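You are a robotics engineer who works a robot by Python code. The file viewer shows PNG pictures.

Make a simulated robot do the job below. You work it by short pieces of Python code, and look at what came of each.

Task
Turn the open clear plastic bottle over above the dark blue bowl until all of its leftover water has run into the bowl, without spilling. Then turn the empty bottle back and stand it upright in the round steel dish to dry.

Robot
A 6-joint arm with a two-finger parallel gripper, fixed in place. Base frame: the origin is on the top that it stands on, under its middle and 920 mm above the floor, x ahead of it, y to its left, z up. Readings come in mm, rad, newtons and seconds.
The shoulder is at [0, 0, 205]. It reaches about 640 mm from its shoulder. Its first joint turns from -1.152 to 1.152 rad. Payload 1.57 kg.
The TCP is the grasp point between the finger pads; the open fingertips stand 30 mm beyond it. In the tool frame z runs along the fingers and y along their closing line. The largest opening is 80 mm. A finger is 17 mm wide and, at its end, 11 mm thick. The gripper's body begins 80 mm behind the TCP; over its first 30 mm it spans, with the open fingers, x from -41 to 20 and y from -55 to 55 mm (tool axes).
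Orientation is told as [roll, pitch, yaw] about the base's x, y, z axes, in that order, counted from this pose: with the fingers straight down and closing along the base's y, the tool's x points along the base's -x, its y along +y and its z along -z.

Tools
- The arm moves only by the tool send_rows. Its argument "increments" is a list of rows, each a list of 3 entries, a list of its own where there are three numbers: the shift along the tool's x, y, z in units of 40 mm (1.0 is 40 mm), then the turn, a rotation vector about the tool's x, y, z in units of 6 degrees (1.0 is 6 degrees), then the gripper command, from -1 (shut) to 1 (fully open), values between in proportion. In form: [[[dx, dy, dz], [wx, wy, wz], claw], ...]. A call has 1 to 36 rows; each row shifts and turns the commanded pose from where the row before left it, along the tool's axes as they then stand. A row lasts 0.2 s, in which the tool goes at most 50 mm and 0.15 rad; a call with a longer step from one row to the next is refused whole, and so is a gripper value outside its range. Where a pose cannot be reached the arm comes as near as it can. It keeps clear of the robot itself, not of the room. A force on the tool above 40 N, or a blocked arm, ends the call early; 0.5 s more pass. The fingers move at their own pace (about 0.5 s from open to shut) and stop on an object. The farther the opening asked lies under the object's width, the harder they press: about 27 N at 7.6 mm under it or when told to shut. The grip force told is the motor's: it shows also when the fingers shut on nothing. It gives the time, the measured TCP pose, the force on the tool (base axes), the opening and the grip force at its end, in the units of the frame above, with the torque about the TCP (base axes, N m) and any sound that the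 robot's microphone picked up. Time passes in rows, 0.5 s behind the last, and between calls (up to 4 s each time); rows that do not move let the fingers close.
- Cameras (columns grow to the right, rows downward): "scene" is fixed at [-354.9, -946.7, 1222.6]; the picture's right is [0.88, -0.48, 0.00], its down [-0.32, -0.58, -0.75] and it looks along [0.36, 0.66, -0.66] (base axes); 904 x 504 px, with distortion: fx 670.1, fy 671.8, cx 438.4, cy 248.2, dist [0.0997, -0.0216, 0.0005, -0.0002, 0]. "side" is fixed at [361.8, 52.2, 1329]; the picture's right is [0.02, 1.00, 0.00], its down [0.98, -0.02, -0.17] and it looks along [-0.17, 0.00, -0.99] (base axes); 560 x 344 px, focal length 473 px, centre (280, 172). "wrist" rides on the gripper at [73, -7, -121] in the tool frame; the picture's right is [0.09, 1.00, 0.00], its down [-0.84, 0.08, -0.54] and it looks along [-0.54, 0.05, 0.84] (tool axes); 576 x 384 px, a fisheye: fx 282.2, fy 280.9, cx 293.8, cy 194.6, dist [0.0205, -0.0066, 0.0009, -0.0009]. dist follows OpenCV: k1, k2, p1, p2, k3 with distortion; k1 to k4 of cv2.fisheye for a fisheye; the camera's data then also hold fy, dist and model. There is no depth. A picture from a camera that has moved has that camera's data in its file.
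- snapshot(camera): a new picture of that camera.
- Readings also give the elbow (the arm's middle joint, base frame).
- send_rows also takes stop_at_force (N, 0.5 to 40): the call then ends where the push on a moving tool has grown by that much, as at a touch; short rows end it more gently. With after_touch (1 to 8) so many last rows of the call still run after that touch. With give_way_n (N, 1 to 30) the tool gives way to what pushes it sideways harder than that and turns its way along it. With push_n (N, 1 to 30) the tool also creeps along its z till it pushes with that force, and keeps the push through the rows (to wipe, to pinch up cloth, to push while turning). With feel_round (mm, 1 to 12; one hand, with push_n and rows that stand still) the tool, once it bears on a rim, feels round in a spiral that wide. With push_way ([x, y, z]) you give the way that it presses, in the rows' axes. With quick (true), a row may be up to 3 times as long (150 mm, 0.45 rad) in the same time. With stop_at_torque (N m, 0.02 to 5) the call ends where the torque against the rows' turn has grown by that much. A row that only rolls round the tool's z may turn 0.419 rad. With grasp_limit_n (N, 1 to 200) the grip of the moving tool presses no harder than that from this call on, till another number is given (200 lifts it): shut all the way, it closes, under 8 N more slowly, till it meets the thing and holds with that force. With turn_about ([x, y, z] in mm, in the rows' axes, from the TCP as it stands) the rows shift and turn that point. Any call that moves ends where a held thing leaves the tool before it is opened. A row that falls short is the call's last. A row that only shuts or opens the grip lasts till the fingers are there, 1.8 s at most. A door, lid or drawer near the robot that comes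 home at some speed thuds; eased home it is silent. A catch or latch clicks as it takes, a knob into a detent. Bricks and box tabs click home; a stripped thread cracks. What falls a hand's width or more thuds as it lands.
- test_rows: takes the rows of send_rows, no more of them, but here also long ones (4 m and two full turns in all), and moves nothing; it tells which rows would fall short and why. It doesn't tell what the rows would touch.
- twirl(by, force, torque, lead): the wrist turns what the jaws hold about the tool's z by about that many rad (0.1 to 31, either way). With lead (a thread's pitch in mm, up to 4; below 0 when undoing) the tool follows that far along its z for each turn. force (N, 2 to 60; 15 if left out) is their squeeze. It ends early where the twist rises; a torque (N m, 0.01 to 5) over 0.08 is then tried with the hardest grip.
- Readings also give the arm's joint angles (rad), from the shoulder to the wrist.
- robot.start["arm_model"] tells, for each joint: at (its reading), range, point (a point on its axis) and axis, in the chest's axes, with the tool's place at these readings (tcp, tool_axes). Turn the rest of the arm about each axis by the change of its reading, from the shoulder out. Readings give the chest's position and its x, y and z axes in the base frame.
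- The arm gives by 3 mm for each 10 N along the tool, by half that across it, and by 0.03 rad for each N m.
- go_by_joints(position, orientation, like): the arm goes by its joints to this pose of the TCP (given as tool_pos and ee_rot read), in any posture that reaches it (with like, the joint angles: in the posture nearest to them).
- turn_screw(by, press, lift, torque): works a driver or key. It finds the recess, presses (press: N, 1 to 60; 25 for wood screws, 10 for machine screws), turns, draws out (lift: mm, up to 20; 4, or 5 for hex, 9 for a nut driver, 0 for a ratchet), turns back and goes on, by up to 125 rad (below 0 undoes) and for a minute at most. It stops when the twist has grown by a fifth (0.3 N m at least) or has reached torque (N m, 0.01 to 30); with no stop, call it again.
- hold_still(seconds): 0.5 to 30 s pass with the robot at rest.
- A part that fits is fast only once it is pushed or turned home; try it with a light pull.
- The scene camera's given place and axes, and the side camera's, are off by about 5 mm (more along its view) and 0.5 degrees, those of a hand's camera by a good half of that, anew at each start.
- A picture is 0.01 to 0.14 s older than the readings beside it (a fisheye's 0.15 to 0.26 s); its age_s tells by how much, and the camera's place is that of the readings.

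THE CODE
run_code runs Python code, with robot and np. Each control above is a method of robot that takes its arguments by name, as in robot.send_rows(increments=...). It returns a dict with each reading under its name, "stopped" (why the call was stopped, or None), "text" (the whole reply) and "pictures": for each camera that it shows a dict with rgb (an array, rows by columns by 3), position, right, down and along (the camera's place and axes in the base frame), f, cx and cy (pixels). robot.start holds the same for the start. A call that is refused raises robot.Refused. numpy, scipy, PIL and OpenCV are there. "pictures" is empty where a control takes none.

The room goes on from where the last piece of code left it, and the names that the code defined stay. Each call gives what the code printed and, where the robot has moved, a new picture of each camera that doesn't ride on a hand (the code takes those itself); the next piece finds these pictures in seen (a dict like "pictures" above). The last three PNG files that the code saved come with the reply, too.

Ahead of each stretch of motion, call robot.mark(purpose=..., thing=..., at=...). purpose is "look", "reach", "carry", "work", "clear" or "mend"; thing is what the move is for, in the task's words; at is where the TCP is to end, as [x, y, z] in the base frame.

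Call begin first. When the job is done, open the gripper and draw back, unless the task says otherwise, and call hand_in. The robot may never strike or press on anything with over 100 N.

Request:
begin()

```text
The code runs in /workdir/runs/start0.
clock: 0.0
tool_pos: [203.2, 107.0, 299.8]
ee_rot: [0.0, 0.001, -0.001]
force: [-0.5, 0.1, 0.6]
moment: [-0.01, -0.02, 0.0]
opening: 79.7
grasp_force: 0.0
joint angles: [-0.661, 0.126, 0.0, 1.1, 0.0, 1.916, 0.661]
elbow: [41.3, 33.3, 427.9]
chest position: [0.2, -0.5, 204.8]
chest axes: [[1.0, 0.0, 0.0], [0.0, 1.0, 0.0], [0.0, 0.0, 1.0]]
at 0 s; pictures: scene, side
```

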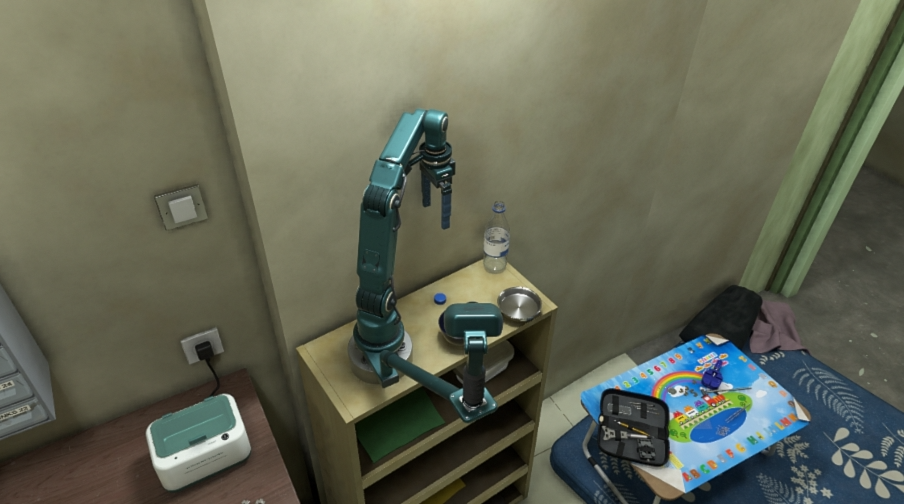

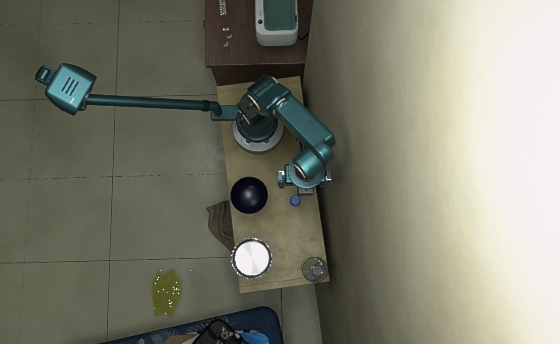

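```python
from PIL import Image
import cv2, json
s=robot.start
print(s.keys())
print(s['text'])
print(s['arm_model'])
P=s['pictures']
for k,p in P.items(): print(k,{a:b for a,b in p.items() if a!='rgb'})
def crop(p,box,sc,name):
    im=Image.fromarray(p['rgb']).crop(box); im=im.resize((im.width*sc,im.height*sc),Image.BICUBIC); im.save(name)
crop(P['scene'],(410,180,580,360),6,'a.png')
crop(P['side'],(200,150,350,310),6,'b.png')
w=robot.snapshot(camera='wrist')
pw=w['pictures']['wrist']
print({a:b for a,b in pw.items() if a!='rgb'})
crop(pw,(0,0,576,384),2,'c.png')
```

```text
dict_keys(['stopped', 'text', 'clock', 'tool_pos', 'ee_rot', 'force', 'moment', 'opening', 'grasp_force', 'joint angles', 'elbow', 'chest position', 'chest axes', 'pictures', 'arm_model'])
clock: 0.0
tool_pos: [203.2, 107.0, 299.8]
ee_rot: [0.0, 0.001, -0.001]
force: [-0.5, 0.1, 0.6]
moment: [-0.01, -0.02, 0.0]
opening: 79.7
grasp_force: 0.0
joint angles: [-0.661, 0.126, 0.0, 1.1, 0.0, 1.916, 0.661]
elbow: [41.3, 33.3, 427.9]
chest position: [0.2, -0.5, 204.8]
chest axes: [[1.0, 0.0, 0.0], [0.0, 1.0, 0.0], [0.0, 0.0, 1.0]]
{'at': [-0.66183, 0.12601, 0.0, 1.09886, -0.00017, 1.91655, 0.66183], 'range': [[-1.11701, 1.11701], [-1.46608, 2.05949], [0.0, 0.0], [0.03491, 2.56563], [-2.86234, 2.86234], [-2.00713, 2.00713], [-3.00197, 3.00197]], 'point': [[0.0, 0.0, -105.0], [0.0, 0.0, 0.0], [6.7, 5.3, 67.5], [40.9, 31.8, 222.1], [80.5, 62.7, 265.1], [202.8, 106.8, 309.6], [202.8, 106.7, 250.6]], 'axis': [[0.0, 0.0, -1.0], [-0.6145, 0.7889, 0.0], [0.0, 0.0, 0.0], [-0.6145, 0.7889, 0.0], [0.7422, 0.5781, 0.339], [-0.6145, 0.7889, -0.0001], [0.0001, -0.0001, -1.0]], 'slides': [False, False, False, False, False, False, False], 'tcp': [202.8, 106.7, 95.6], 'tool_axes': [[-1.0, 0.0001, -0.0001], [0.0001, 1.0, -0.0001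], [0.0001, -0.0001, -1.0]]}
scene {'position': array([-354.9, -946.7, 1222.6]), 'right': array([ 0.8756, -0.483 ,  0.    ]), 'down': array([-0.3185, -0.5774, -0.7518]), 'along': array([ 0.3631,  0.6582, -0.6594]), 'f': 670.1, 'cx': 438.4, 'cy': 248.2, 'fy': 671.8, 'dist': array([ 0.0997, -0.0216,  0.0005, -0.0002,  0.    ]), 'model': 'radial', 'age_s': 0.039}
wrist {'position': array([128.3, 100.9, 422.4]), 'right': array([-9.250e-02,  9.958e-01, -9.000e-04]), 'down': array([0.8371, 0.0782, 0.5415]), 'along': array([ 0.5393,  0.0494, -0.8407]), 'f': 282.2, 'cx': 293.8, 'cy': 194.6, 'fy': 280.9, 'dist': array([ 0.0205, -0.0066,  0.0009, -0.0009]), 'model': 'fisheye', 'age_s': 0.235}
side {'position': array([ 361.8,   52.2, 1329. ]), 'right': array([0.0227, 0.9997, 0.    ]), 'down': array([ 0.985 , -0.0224, -0.1708]), 'along': array([-0.1708,  0.0039, -0.9853]), 'f': 472.6, 'cx': 280.0, 'cy': 172.0, 'age_s': 0.03}
{'position': array([128.3, 100.9, 422.4]), 'right': array([-9.250e-02,  9.958e-01, -9.000e-04]), 'down': array([0.8371, 0.0782, 0.5415]), 'along': array([ 0.5393,  0.0494, -0.8407]), 'f': 282.2, 'cx': 293.8, 'cy': 194.6, 'fy': 280.9, 'dist': array([ 0.0205, -0.0066,  0.0009, -0.0009]), 'model': 'fisheye', 'age_s': 0.235}
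at 0 s; pictures: a.png, b.png, c.png
```

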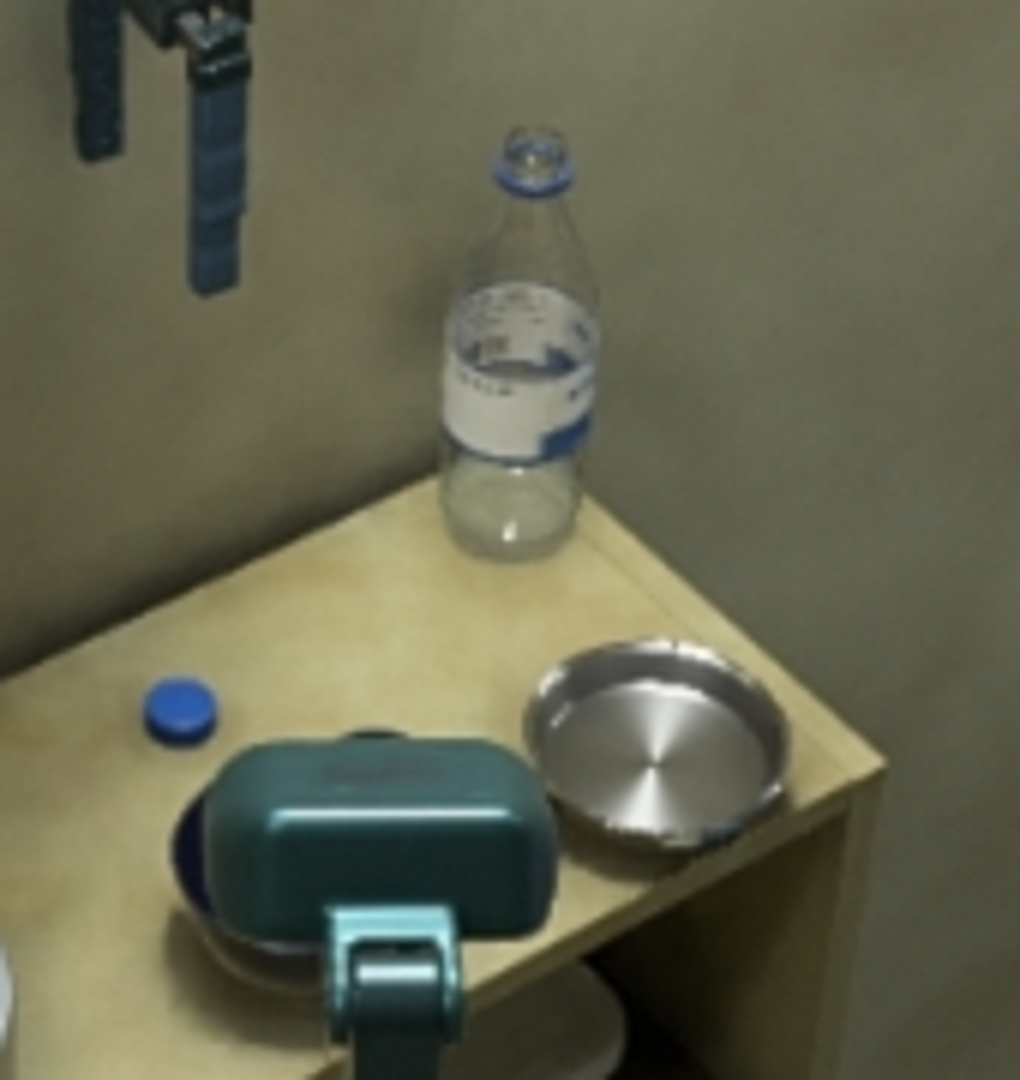

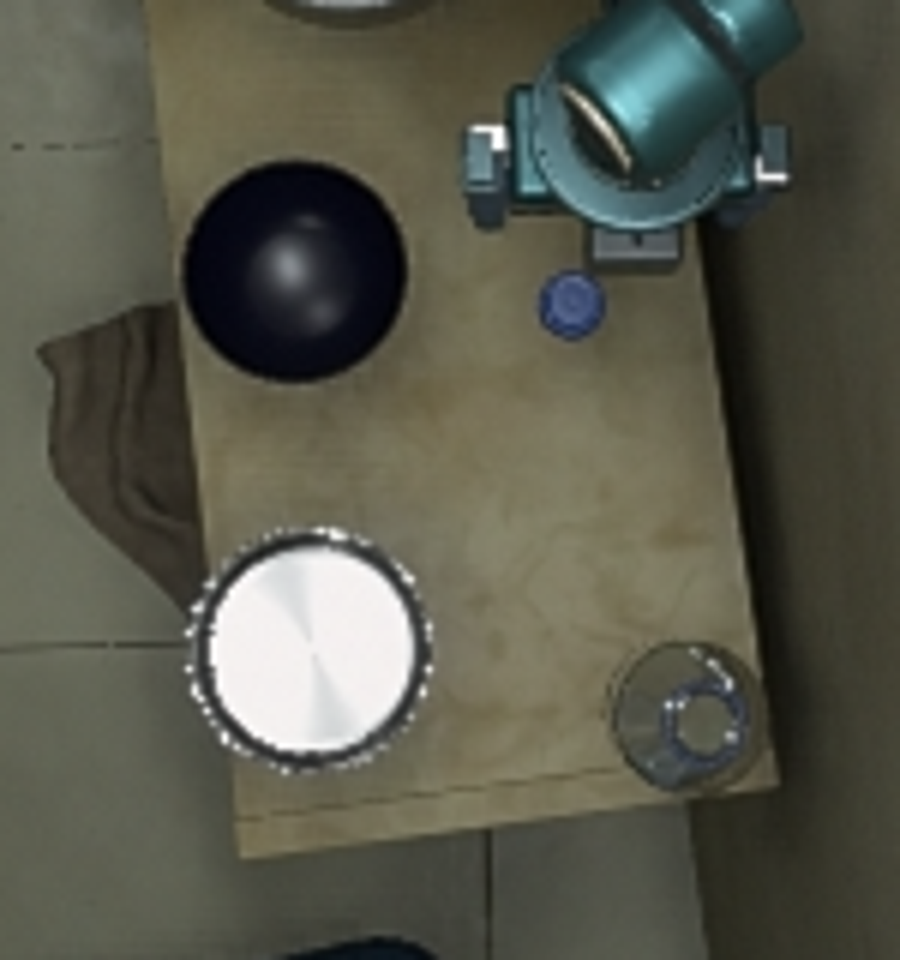

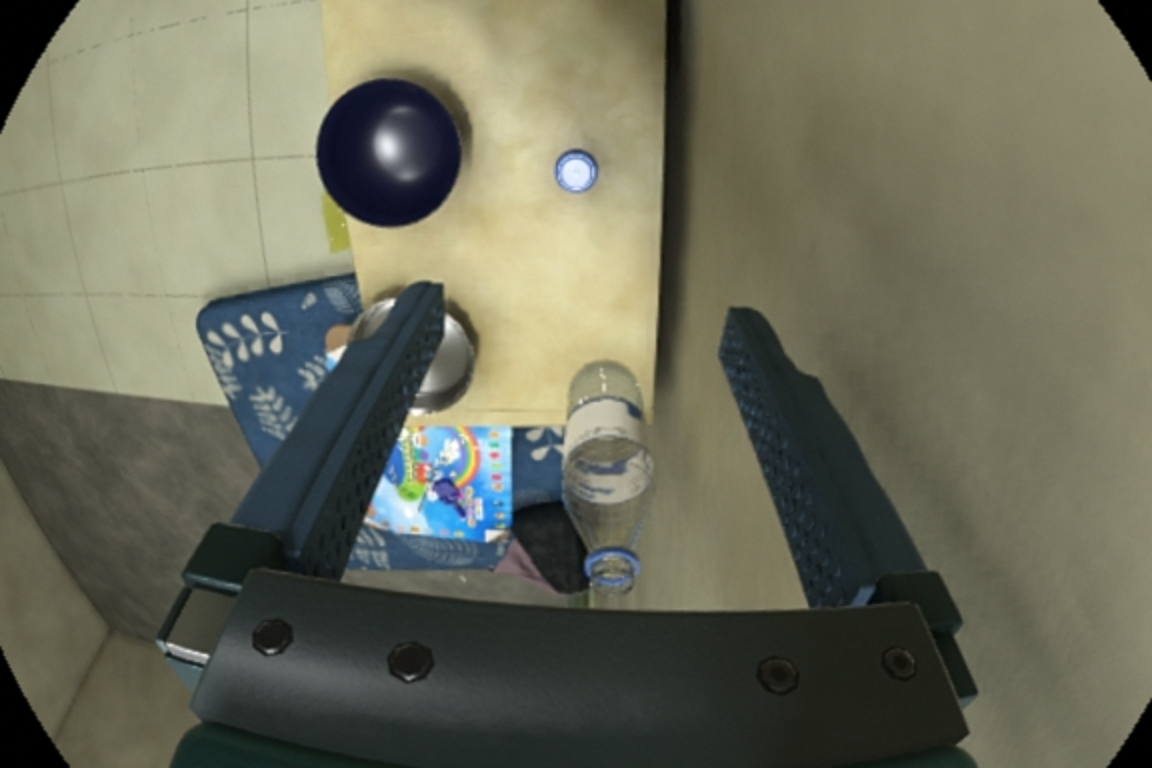

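```python
def ray(p,u,v):
    K=np.array([[p['f'],0,p['cx']],[0,p.get('fy',p['f']),p['cy']],[0,0,1.]])
    pt=np.array([[[u,v]]],float)
    if p.get('model')=='fisheye': x,y=cv2.fisheye.undistortPoints(pt,K,np.array(p['dist']))[0,0]
    elif 'dist' in p: x,y=cv2.undistortPoints(pt,K,np.array(p['dist']))[0,0]
    else: x,y=(u-p['cx'])/p['f'],(v-p['cy'])/p['f']
    d=x*p['right']+y*p['down']+p['along']; return np.array(p['position']),d/np.linalg.norm(d)
def proj(p,X):
    X=np.atleast_2d(np.array(X,float))-p['position']
    c=np.stack([X@p['right'],X@p['down'],X@p['along']],1)
    K=np.array([[p['f'],0,p['cx']],[0,p.get('fy',p['f']),p['cy']],[0,0,1.]])
    if p.get('model')=='fisheye':
        r=np.hypot(c[:,0],c[:,1]); th=np.arctan2(r,c[:,2]); k=p['dist']
        td=th*(1+k[0]*th**2+k[1]*th**4+k[2]*th**6+k[3]*th**8)
        return np.stack([K[0,0]*td*c[:,0]/r+K[0,2],K[1,1]*td*c[:,1]/r+K[1,2]],1)
    return cv2.projectPoints(c,np.zeros(3),np.zeros(3),K,np.array(p.get('dist',np.zeros(5))))[0][:,0]
def onz(p,u,v,z):
    o,d=ray(p,u,v); return o+d*(z-o[2])/d[2]
def tri(*rs):
    A=np.zeros((3,3));b=np.zeros(3)
    for o,d in rs:
        M=np.eye(3)-np.outer(d,d);A+=M;b+=M@o
    X=np.linalg.solve(A,b)
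    return X.round(1),[round(np.linalg.norm(np.cross(X-o,d)),1) for o,d in rs]
sc=lambda x,y:(410+x/6-.5,180+y/6-.5)
sd=lambda x,y:(200+x/6-.5,150+y/6-.5)
wr=lambda x,y:(x/2-.5,y/2-.5)
S,D,W=P['scene'],P['side'],pw
print('cap',tri(ray(S,*sc(181,703)),ray(D,*sd(572,304)),ray(W,*wr(576,171))))
print('ring',tri(ray(S,*sc(534,172)),ray(D,*sd(705,722)),ray(W,*wr(612,567))))
print('ring SW',tri(ray(S,*sc(534,172)),ray(W,*wr(612,567))))
print('mouth',tri(ray(S,*sc(535,146)),ray(D,*sd(707,724)),ray(W,*wr(612,582))))
print('label top',tri(ray(S,*sc(522,332)),ray(W,*wr(608,470))))
print('corner',tri(ray(S,*sc(886,764)),ray(D,*sd(240,859))))
print('dish',tri(ray(S,*sc(657,744)),ray(D,*sd(310,650))))
print('dish floor',tri(ray(S,*sc(655,765)),ray(D,*sd(312,648))))
print('bowl',tri(ray(W,*wr(389,152)),ray(D,*sd(295,271))))
for pt in [(240,859),(779,785),(700,230),(147,0)]: print('edge D',onz(D,*sd(*pt),0))
for pt in [(653,425),(666,0),(322,0),(360,300)]: print('edge W',onz(W,*wr(*pt),0))
for pt in [(886,764),(0,683),(430,478)]: print('edge S',onz(S,*sc(*pt),0))
```

```text
cap (array([214. ,  96.4,  14.8]), [np.float64(9.3), np.float64(0.9), np.float64(9.8)])
ring (array([405.5, 138. , 197.1]), [np.float64(7.6), np.float64(5.0), np.float64(3.7)])
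ring SW (array([417.4, 143.6, 187.7]), [np.float64(2.7), np.float64(2.7)])
mouth (array([405.5, 138. , 209.9]), [np.float64(7.4), np.float64(4.6), np.float64(3.8)])
label top (array([413.7, 142.5,  99.6]), [np.float64(6.2), np.float64(6.2)])
corner (array([467. , -63.4,   1.1]), [np.float64(4.5), np.float64(4.5)])
dish (array([373.8, -28.6,  28. ]), [np.float64(4.2), np.float64(4.2)])
dish floor (array([373.4, -28.7,  16. ]), [np.float64(4.7), np.float64(4.7)])
bowl (array([195.9, -33. ,  27.7]), [np.float64(2.9), np.float64(2.9)])
edge D [463.51808974 -60.80686649   0.        ]
edge D [436.21131174 185.97673456   0.        ]
edge D [179.3344528  159.01862191   0.        ]
edge D [  62.06539148 -102.15429657    0.        ]
edge W [432.28053406 189.08570559   0.        ]
edge W [ 72.53043458 149.24065286   0.        ]
edge W [  76.95513076 -100.58721132    0.        ]
edge W [325.79821274 -77.11913378   0.        ]
edge S [471.72096654 -64.8950639    0.        ]
edge S [168.64842209 156.00160746   0.        ]
edge S [398.25174714 178.15380947   0.        ]
at 0 s; pictures: none, as the robot has not moved
```

```python
def avg(cam,n=6):
    ps=[robot.snapshot(camera=cam)['pictures'][cam] for _ in range(n)]
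    p=dict(ps[-1]); p['rgb']=np.mean([q['rgb'] for q in ps],0).round().astype(np.uint8); return p
S0,D0,W0=avg('scene',3),avg('side',3),avg('wrist',3)
def crop(p,box,sc,name,gam=1.0,pts=None):
    a=(255*(p['rgb']/255.)**gam).astype(np.uint8)
    im=Image.fromarray(a).crop(box); im=im.resize((im.width*sc,im.height*sc),Image.LANCZOS)
    if pts is not None:
        a=np.array(im)
        for X in pts:
            for u,v in proj(p,X):
                cv2.circle(a,(int(round((u+.5-box[0])*sc)),int(round((v+.5-box[1])*sc))),1,(255,0,0),-1)
        im=Image.fromarray(a)
    im.save(name)
crop(S0,(270,90,690,504),3,'a.png',0.8)
crop(D0,(20,30,400,344),3,'b.png',0.7)
crop(W0,(140,20,380,310),4,'c.png',0.8)
for pt in [(551,396),(626,353)]: print(onz(S0,*pt,-920))
```

```text
[ 788.83292559  228.19274137 -920.        ]
[1183.10882826  255.49987733 -920.        ]
at 0 s; pictures: a.png, b.png, c.png
```

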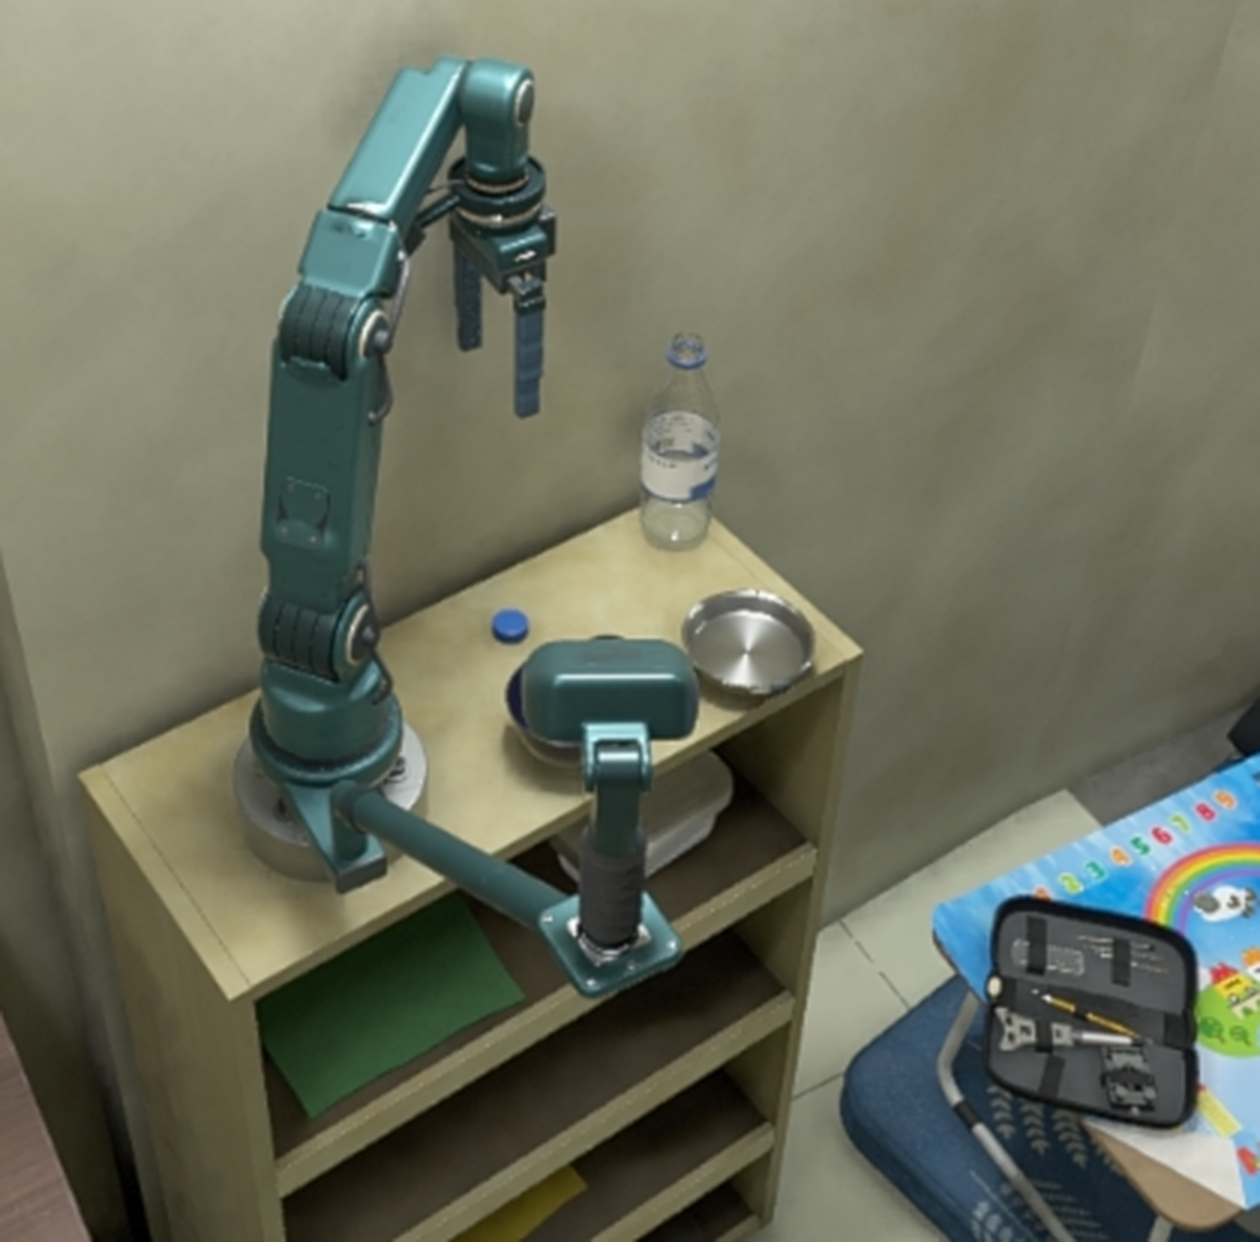

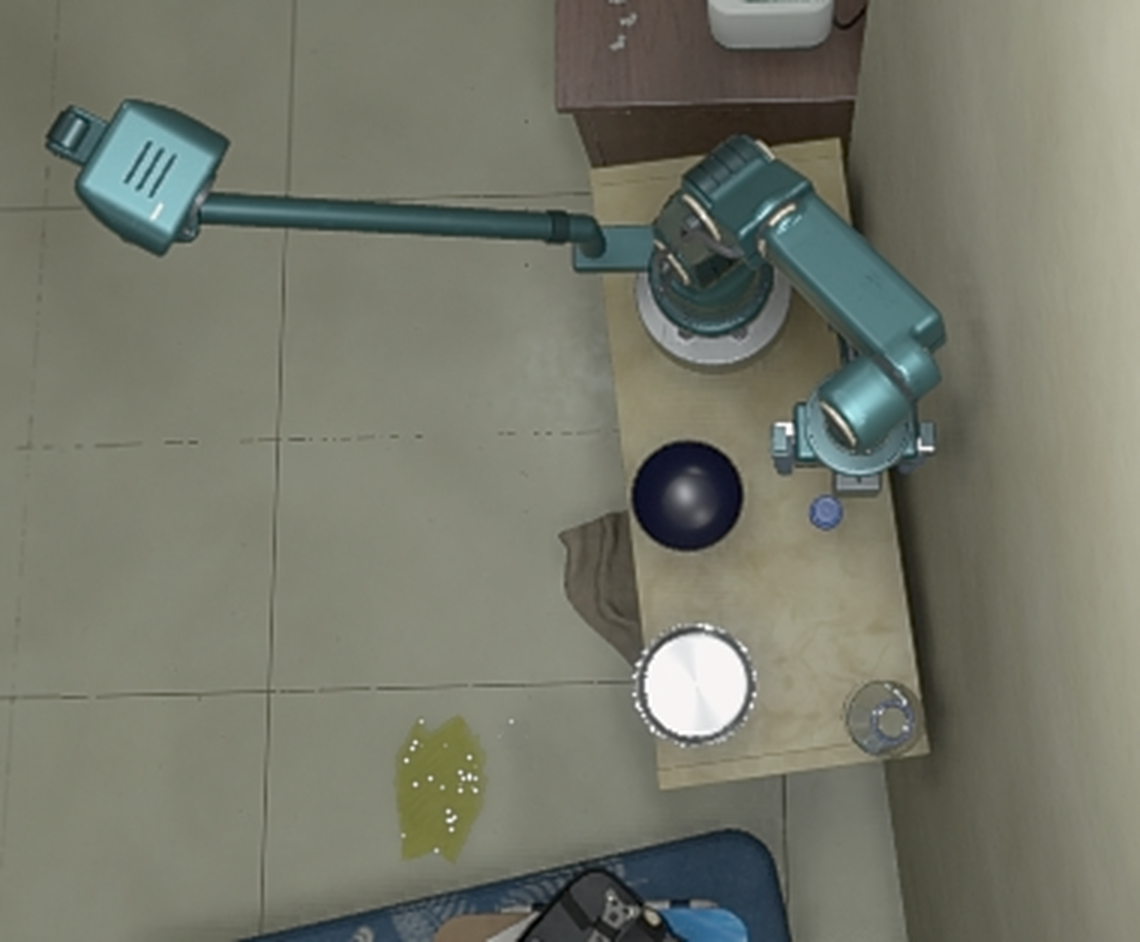

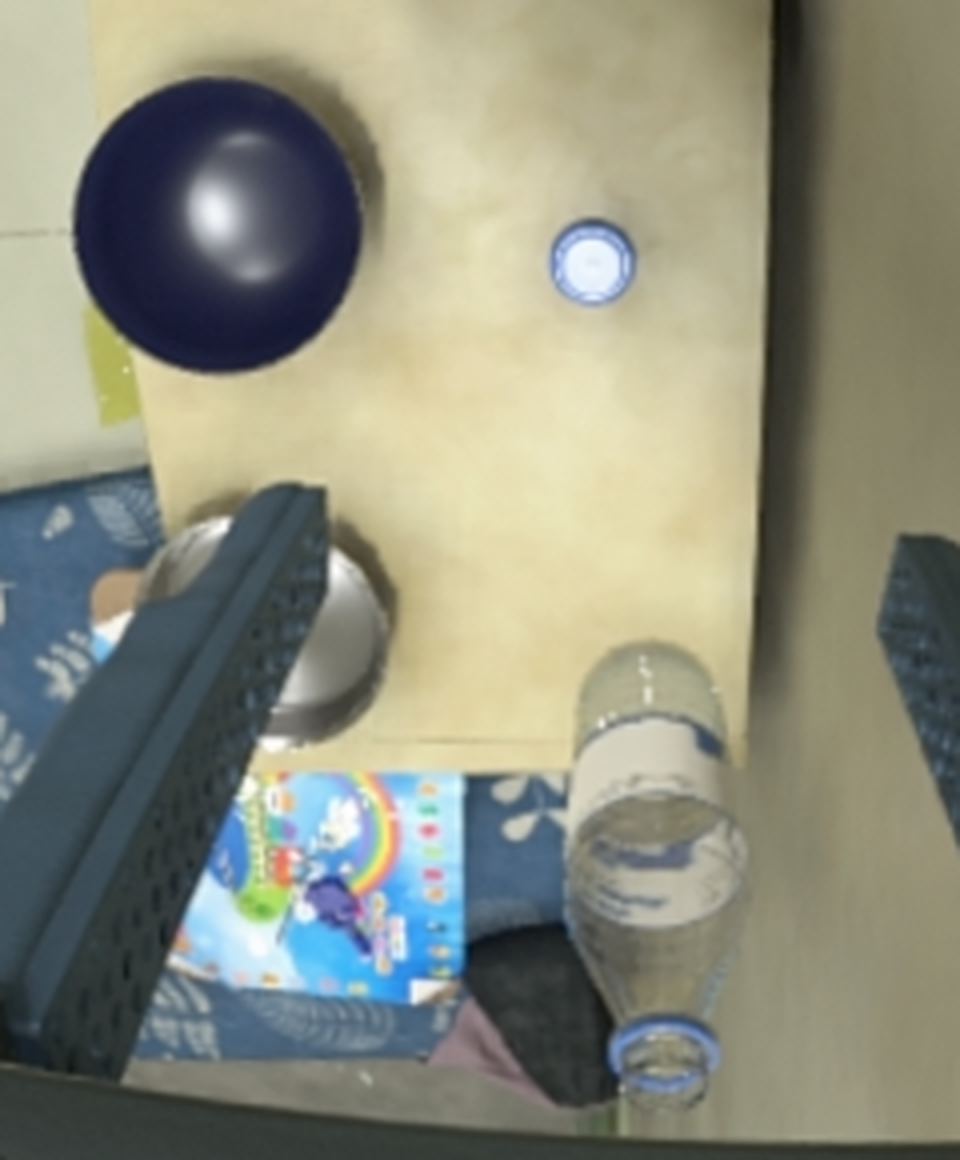

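```python
from scipy.optimize import least_squares
from scipy.spatial.transform import Rotation as Rot
s3=lambda x,y:(270+x/3-.5,90+y/3-.5)
d3=lambda x,y:(20+x/3-.5,30+y/3-.5)
w4=lambda x,y:(140+x/4-.5,20+y/4-.5)
def pert(p,v):
    q=dict(p); R=Rot.from_rotvec(v[3:6]).as_matrix()
    q['position']=p['position']+v[:3]
    for k in('right','down','along'): q[k]=R@p[k]
    return q
pts={'BL':([-140,125,0],{'S':s3(79,776),'D':d3(839,139)}),
'FL':([-110,-120,0],{'S':s3(231,1000),'D':d3(591,170)}),
'FR':([465,-62,0],{'S':sc(886,764),'D':sd(240,859)}),
'BR':([436,186,0],{'W':w4(745,769),'D':sd(779,785)}),
'cap':([214,96,12],{'S':sc(181,703),'D':sd(572,304),'W':w4(592,263)}),
'ring':([405,138,197],{'S':sc(534,170),'D':sd(705,722),'W':w4(664,1053)}),
'dishc':([373,-28,3],{'S':sc(655,765),'D':sd(312,648)}),
}
circ={'bowl':([196,-33,45,50],{'W':[w4(*a) for a in[(74,226),(362,226),(220,77),(222,374),(118,119),(322,125),(117,330),(320,332)]],'D':[sd(*a) for a in[(184,271),(407,271),(295,160),(295,383)]],'S':[sc(172,855),sc(378,730)][:1]}),
'dish':([373,-28,25,55],{'S':[sc(*a) for a in[(524,735),(790,752),(660,639),(660,851)]],'D':[sd(*a) for a in[(188,650),(432,650),(310,528),(310,773)]],'W':[w4(390,640),w4(275,749),w4(215,518)]}),
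'labtop':([405,138,105,32],{'S':[sc(*a) for a in[(446,335),(599,335),(522,282),(520,381)]],'W':[w4(*a) for a in[(568,860),(746,858),(657,791),(657,927)]]}),
'base':([0,0,35,70],{'S':[s3(233,785),s3(427,765),s3(300,848)],'D':[d3(636,290),d3(790,295),d3(713,365)]})}
names=list(pts); cn=list(circ)
x0=np.r_[np.zeros(18),np.ravel([pts[n][0] for n in names]),np.ravel([circ[n][0] for n in cn])].astype(float)
def unpack(x):
    C={'S':pert(S0,x[:6]),'D':pert(D0,x[6:12]),'W':pert(W0,x[12:18])}
    X=dict(zip(names,x[18:18+3*len(names)].reshape(-1,3))); K=dict(zip(cn,x[18+3*len(names):].reshape(-1,4)))
    return C,X,K
th=np.linspace(0,2*np.pi,90)
def ring(c,r,n=90):
    t=np.linspace(0,2*np.pi,n); return np.stack([c[0]+r*np.cos(t),c[1]+r*np.sin(t),c[2]+0*t],1)
def res(x):
    C,X,K=unpack(x); r=[]
    r+=list(x[0:3]/5)+list(x[3:6]/.007)+list(x[6:9]/5)+list(x[9:12]/.007)+list(x[12:15]/2.5)+list(x[15:18]/.005)
    for n in names:
        for c,uv in pts[n][1].items(): r+=list((proj(C[c],X[n])[0]-uv)/.5)
    for n in('BL','FL','FR','BR'): r.append(X[n][2]/.5)
    r.append((X['cap'][2]-12)/2); r.append((X['dishc'][2]-2)/2)
    for n in cn:
        k=K[n]
        for c,l in circ[n][1].items():
            for uv in l:
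                Q=onz(C[c],*uv,k[2]); e=Q[:2]-k[:2]; Q2=np.r_[k[:2]+e/np.linalg.norm(e)*k[3],k[2]]
                r.append(np.sign(np.linalg.norm(e)-k[3])*np.linalg.norm(proj(C[c],Q2)[0]-uv)/.6)
    r+=list(K['base'][:2]/.5); r+=list((K['labtop'][:2]-X['ring'][:2])/.3)
    r+=list((proj(C['S'],[203.2,152.5,270])[0]-s3(469,346))/1.)+list((proj(C['S'],[203.2,61.5,270])[0]-s3(527,412))/1.)
    return np.array(r)
o=least_squares(res,x0,x_scale=np.r_[[5,5,5,.01,.01,.01]*3,np.ones(len(x0)-18)*3])
C,X,K=unpack(o.x); np.set_printoptions(precision=3,suppress=True,linewidth=160)
print(o.cost,len(o.fun),o.x[:18].reshape(3,6)); print(o.fun.round(1))
for n in X: print(n,X[n])
for n in K: print(n,K[n])
for pt in [s3(819,928),s3(1066,790)]: print('wall',onz(C['S'],*pt,-920))
for pt in [d3(885,765),d3(906,940)]: print('wall',onz(C['D'],*pt,-920))
print('mast head',tri(ray(C['S'],*s3(608,670)),ray(C['D'],*d3(152,175))))
print('mast elbow',tri(ray(C['S'],*s3(350,800)),ray(C['D'],*d3(590,226))))
ov=[ring(K[n][:3],K[n][3],50) for n in K]
crop(C['S'],(410,180,580,360),6,'a.png',.8,ov);crop(C['D'],(200,110,350,310),5,'b.png',.8,ov);crop(C['W'],(140,20,380,310),4,'c.png',.8,ov)
```

```text
20.61414175782195 102 [[-1.5    1.577  1.492 -0.002  0.003  0.008]
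 [-0.32   0.473  2.748  0.002  0.003 -0.002]
 [ 3.39   0.478 -4.699  0.003 -0.001 -0.002]]
[-0.3  0.3  0.3 -0.3  0.5  1.2 -0.1  0.1  0.5  0.2  0.4 -0.3  1.4  0.2 -1.9  0.5 -0.1 -0.4 -0.1  0.  -0.   0.2 -0.3 -0.2 -0.3  0.2  0.3 -0.9 -0.5 -0.6 -0.
 -0.   0.   0.  -0.7  0.4 -0.  -0.8 -0.1  0.9 -0.2 -0.6 -0.1  0.4  0.2 -0.3 -0.3  1.8  1.1  0.9  0.  -0.1 -0.3  0.  -0.1  2.1  0.2  0.   0.5  0.  -0.1  0.
  0.2 -0.1 -0.6 -0.2 -0.5  0.1 -0.2 -0.3 -1.4  1.8  2.8 -0.4  0.1 -0.6 -0.6 -0.4  0.8 -0.4  0.1  0.4  0.3  0.  -0.6 -0.1  0.4  0.1  0.5  0.1  0.1 -0.  -0.8
 -0.  -0.2 -0.2  0.   0.2  0.5  0.2  0.1  0.3]
BL [-161.661  124.545    0.011]
FL [-135.376 -121.264   -0.027]
FR [458.332 -59.448  -0.137]
BR [432.384 188.602   0.004]
cap [208.69   99.98   11.774]
ring [397.481 140.247 198.614]
dishc [366.473 -22.684   6.19 ]
bowl [195.096 -27.138  47.979  51.486]
dish [365.795 -24.36   25.74   55.569]
labtop [397.482 140.302 110.363  32.41 ]
base [-0.086 -0.097 41.203 73.167]
wall [ 731.808  237.435 -920.   ]
wall [1156.776  265.348 -920.   ]
wall [ 498.308  212.789 -920.   ]
wall [ 757.504  234.879 -920.   ]
mast head (array([  30.3, -342.3,  459.6]), [np.float64(2.5), np.float64(2.5)])
mast elbow (array([ -30.1, -105. ,  139. ]), [np.float64(2.7), np.float64(2.7)])
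at 0 s; pictures: a.png, b.png, c.png
```

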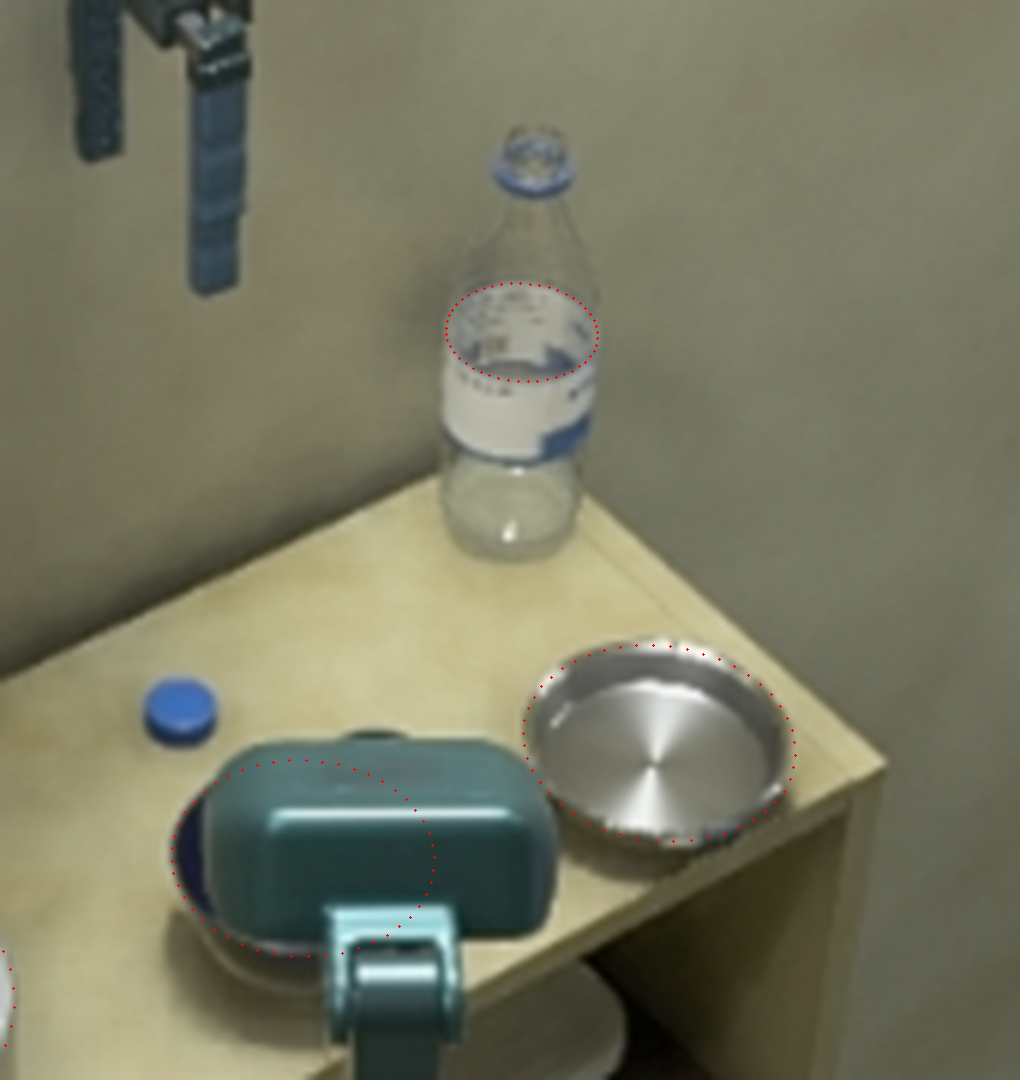

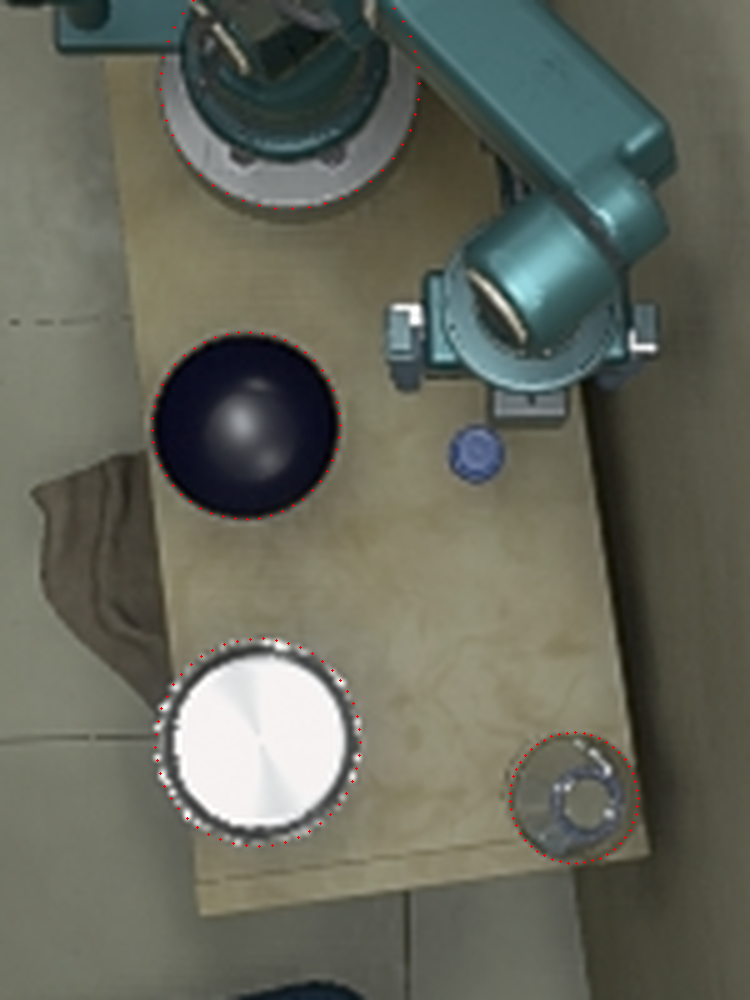

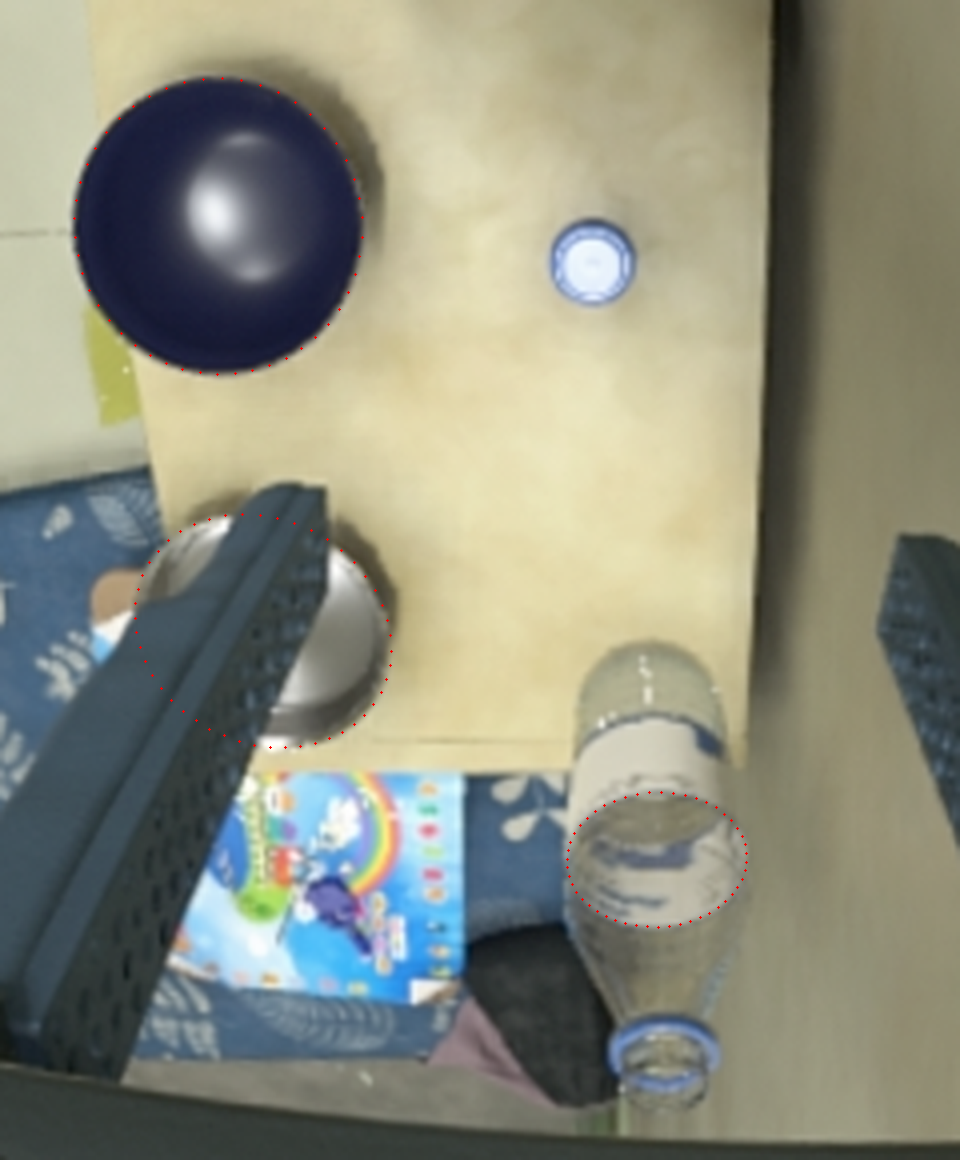

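```python
from scipy.ndimage import gaussian_filter, map_coordinates
def wallimg(p,off,xs,zs,sl=.095):
    Xg,Zg=np.meshgrid(xs,zs); Yg=185.1+(Xg-400)*sl+off
    uv=proj(p,np.stack([Xg.ravel(),Yg.ravel(),Zg.ravel()],1))
    g=np.log(p['rgb'].astype(float).mean(2)+5)
    return map_coordinates(g,[uv[:,1],uv[:,0]],order=1).reshape(Xg.shape)
def bp(a,s1=1.5,s2=8): return gaussian_filter(a,s1)-gaussian_filter(a,s2)
def ncc(a,b,m=8):
    a=a[m:-m,m:-m];b=b[m:-m,m:-m];a=a-a.mean();b=b-b.mean();return (a*b).sum()/np.sqrt((a*a).sum()*(b*b).sum())
for nm,xs,zs in[('A',np.arange(470,800,3.),np.arange(0,400,3.)),('B',np.arange(330,600,3.),np.arange(220,550,3.))]:
    print(nm)
    for off in range(-10,50,5):
        I={k:bp(wallimg(C[k],off,xs,zs)) for k in C}
        print(off,round(ncc(I['S'],I['D']),3),round(ncc(I['S'],I['W']),3),round(ncc(I['W'],I['D']),3))
xs=np.arange(0,800,2.5);zs=np.arange(600,-100,-2.5)
Image.fromarray(np.clip(128+2500*np.hstack([bp(wallimg(C[k],17,xs,zs),1,10) for k in C]),0,255).astype(np.uint8)).resize((1440,420)).save('a.png')

am=s['arm_model']; idx=[0,1,3,4,5,6]
q0=np.array(am['at'])[idx]; rng=np.array(am['range'])[idx]; JP=np.array(am['point'])[idx]+[0,0,204.8]; JA=np.array(am['axis'])[idx]; JA/=np.linalg.norm(JA,axis=1)[:,None]
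T0=np.array(am['tcp'])+[0,0,204.8]; R0=np.diag([-1.,1,-1])
def rv(v):
    t=np.linalg.norm(v)
    if t<1e-12: return np.eye(3)
    k=np.array(v)/t; Kx=np.array([[0,-k[2],k[1]],[k[2],0,-k[0]],[-k[1],k[0],0]]); return np.eye(3)+np.sin(t)*Kx+(1-np.cos(t))*Kx@Kx
def fk(q,full=False):
    R=np.eye(3);t=np.zeros(3);Ps=[];As=[]
    for i in range(6):
        Ps.append(R@JP[i]+t);As.append(R@JA[i])
        Ri=rv(JA[i]*(q[i]-q0[i])); t=t+R@(JP[i]-Ri@JP[i]); R=R@Ri
    return (R@T0+t,R@R0,np.array(Ps),np.array(As)) if full else (R@T0+t,R@R0)
def ik(p,R,q):
    q=np.array(q,float)
    for _ in range(80):
        a,B,Ps,As=fk(q,True); e=np.r_[(p-a)/200,Rot.from_matrix(R@B.T).as_rotvec()]
        if np.linalg.norm(e)<1e-5: break
        J=np.vstack([np.cross(As,a-Ps).T/200,As.T]); d=J.T@np.linalg.solve(J@J.T+1e-4*np.eye(6),e)
        q+=d*min(1,.3/np.abs(d).max())
    return q,np.linalg.norm(e)
rad=np.radians
def Rt(psi,beta,roll=0): # azimuth, pitch below level, roll about the fingers (deg)
    return rv([0,0,rad(psi)])@rv([0,-rad(90-beta),0])@R0@rv([0,0,rad(roll)])
for al in(5,10,15,20,25,30):
    q,e=ik(np.array([397.5,140.3,100]),Rt(14,al),q0); print(al,'grasp',q,round(e,4))
    for ps in(10,30,50):
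        q2,e=ik(np.array([366,-24,102]),Rt(ps,al),q); print('     dish',ps,q2,round(e,4))
print(rng.T)
```

```text
A
-10 -0.123 0.022 0.001
-5 -0.119 0.028 0.004
0 -0.104 0.032 0.0
5 -0.079 0.033 0.001
10 -0.048 0.038 0.005
15 -0.017 0.044 0.005
20 0.011 0.05 0.001
25 0.04 0.058 0.0
30 0.062 0.067 0.004
35 0.08 0.073 0.005
40 0.086 0.075 0.001
45 0.084 0.075 0.003
B
-10 -0.062 0.129 0.02
-5 -0.069 0.11 0.019
0 -0.065 0.087 0.018
5 -0.054 0.068 0.012
10 -0.037 0.052 0.015
15 -0.003 0.037 0.015
20 0.021 0.025 0.021
25 0.05 0.013 0.015
30 0.068 0.001 0.013
35 0.073 -0.01 0.019
40 0.066 -0.019 0.015
45 0.044 -0.031 0.015
5 grasp [-0.242  0.973  2.26  -3.144  1.575  3.142] 0.0
     dish 10 [ 0.554  0.988  2.332 -3.868  1.616  3.024] 0.0
     dish 30 [ 0.685  0.973  1.977 -4.372  1.417  3.323] 0.0
     dish 50 [ 0.681  1.064  1.53  -4.744  1.488  3.691] 0.0
10 grasp [-0.242  0.882  2.283 -3.144  1.421  3.142] 0.0
     dish 10 [ 0.547  0.882  2.365 -3.854  1.475  3.072] 0.0
     dish 30 [ 0.672  0.887  2.004 -4.389  1.31   3.383] 0.0
     dish 50 [ 0.668  0.992  1.561 -4.785  1.409  3.738] 0.0
15 grasp [-0.242  0.795  2.289 -3.144  1.252  3.142] 0.0
     dish 10 [ 0.532  0.775  2.379 -3.846  1.319  3.133] 0.0
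     dish 30 [ 0.65   0.803  2.018 -4.415  1.199  3.459] 0.0
     dish 50 [ 0.648  0.923  1.585 -4.83   1.331  3.796] 0.0
20 grasp [-0.242  0.715  2.277 -3.144  1.072  3.142] 0.0
     dish 10 [ 0.511  0.672  2.373 -3.852  1.148  3.209] 0.0
     dish 30 [ 0.621  0.724  2.018 -4.455  1.086  3.553] 0.0
     dish 50 [ 0.622  0.858  1.6   -4.882  1.255  3.865] 0.0
25 grasp [-0.242  0.646  2.247 -3.144  0.885  3.142] 0.0
     dish 10 [ 0.482  0.579  2.345 -3.878  0.968  3.302] 0.0
     dish 30 [ 0.583  0.652  2.005 -4.515  0.973  3.67 ] 0.0
     dish 50 [ 0.59   0.798  1.608 -4.942  1.182  3.946] 0.0
30 grasp [-0.242  0.59   2.2   -3.144  0.695  3.143] 0.0
     dish 10 [ 0.445  0.501  2.296 -3.936  0.783  3.424] 0.0
     dish 30 [ 0.536  0.589  1.979 -4.6    0.863  3.813] 0.0
     dish 50 [ 0.552  0.744  1.609 -5.013  1.113  4.041] 0.0
[[-1.117 -1.466  0.035 -2.862 -2.007 -3.002]
 [ 1.117  2.059  2.566  2.862  2.007  3.002]]
at 0 s; pictures: a.png
```

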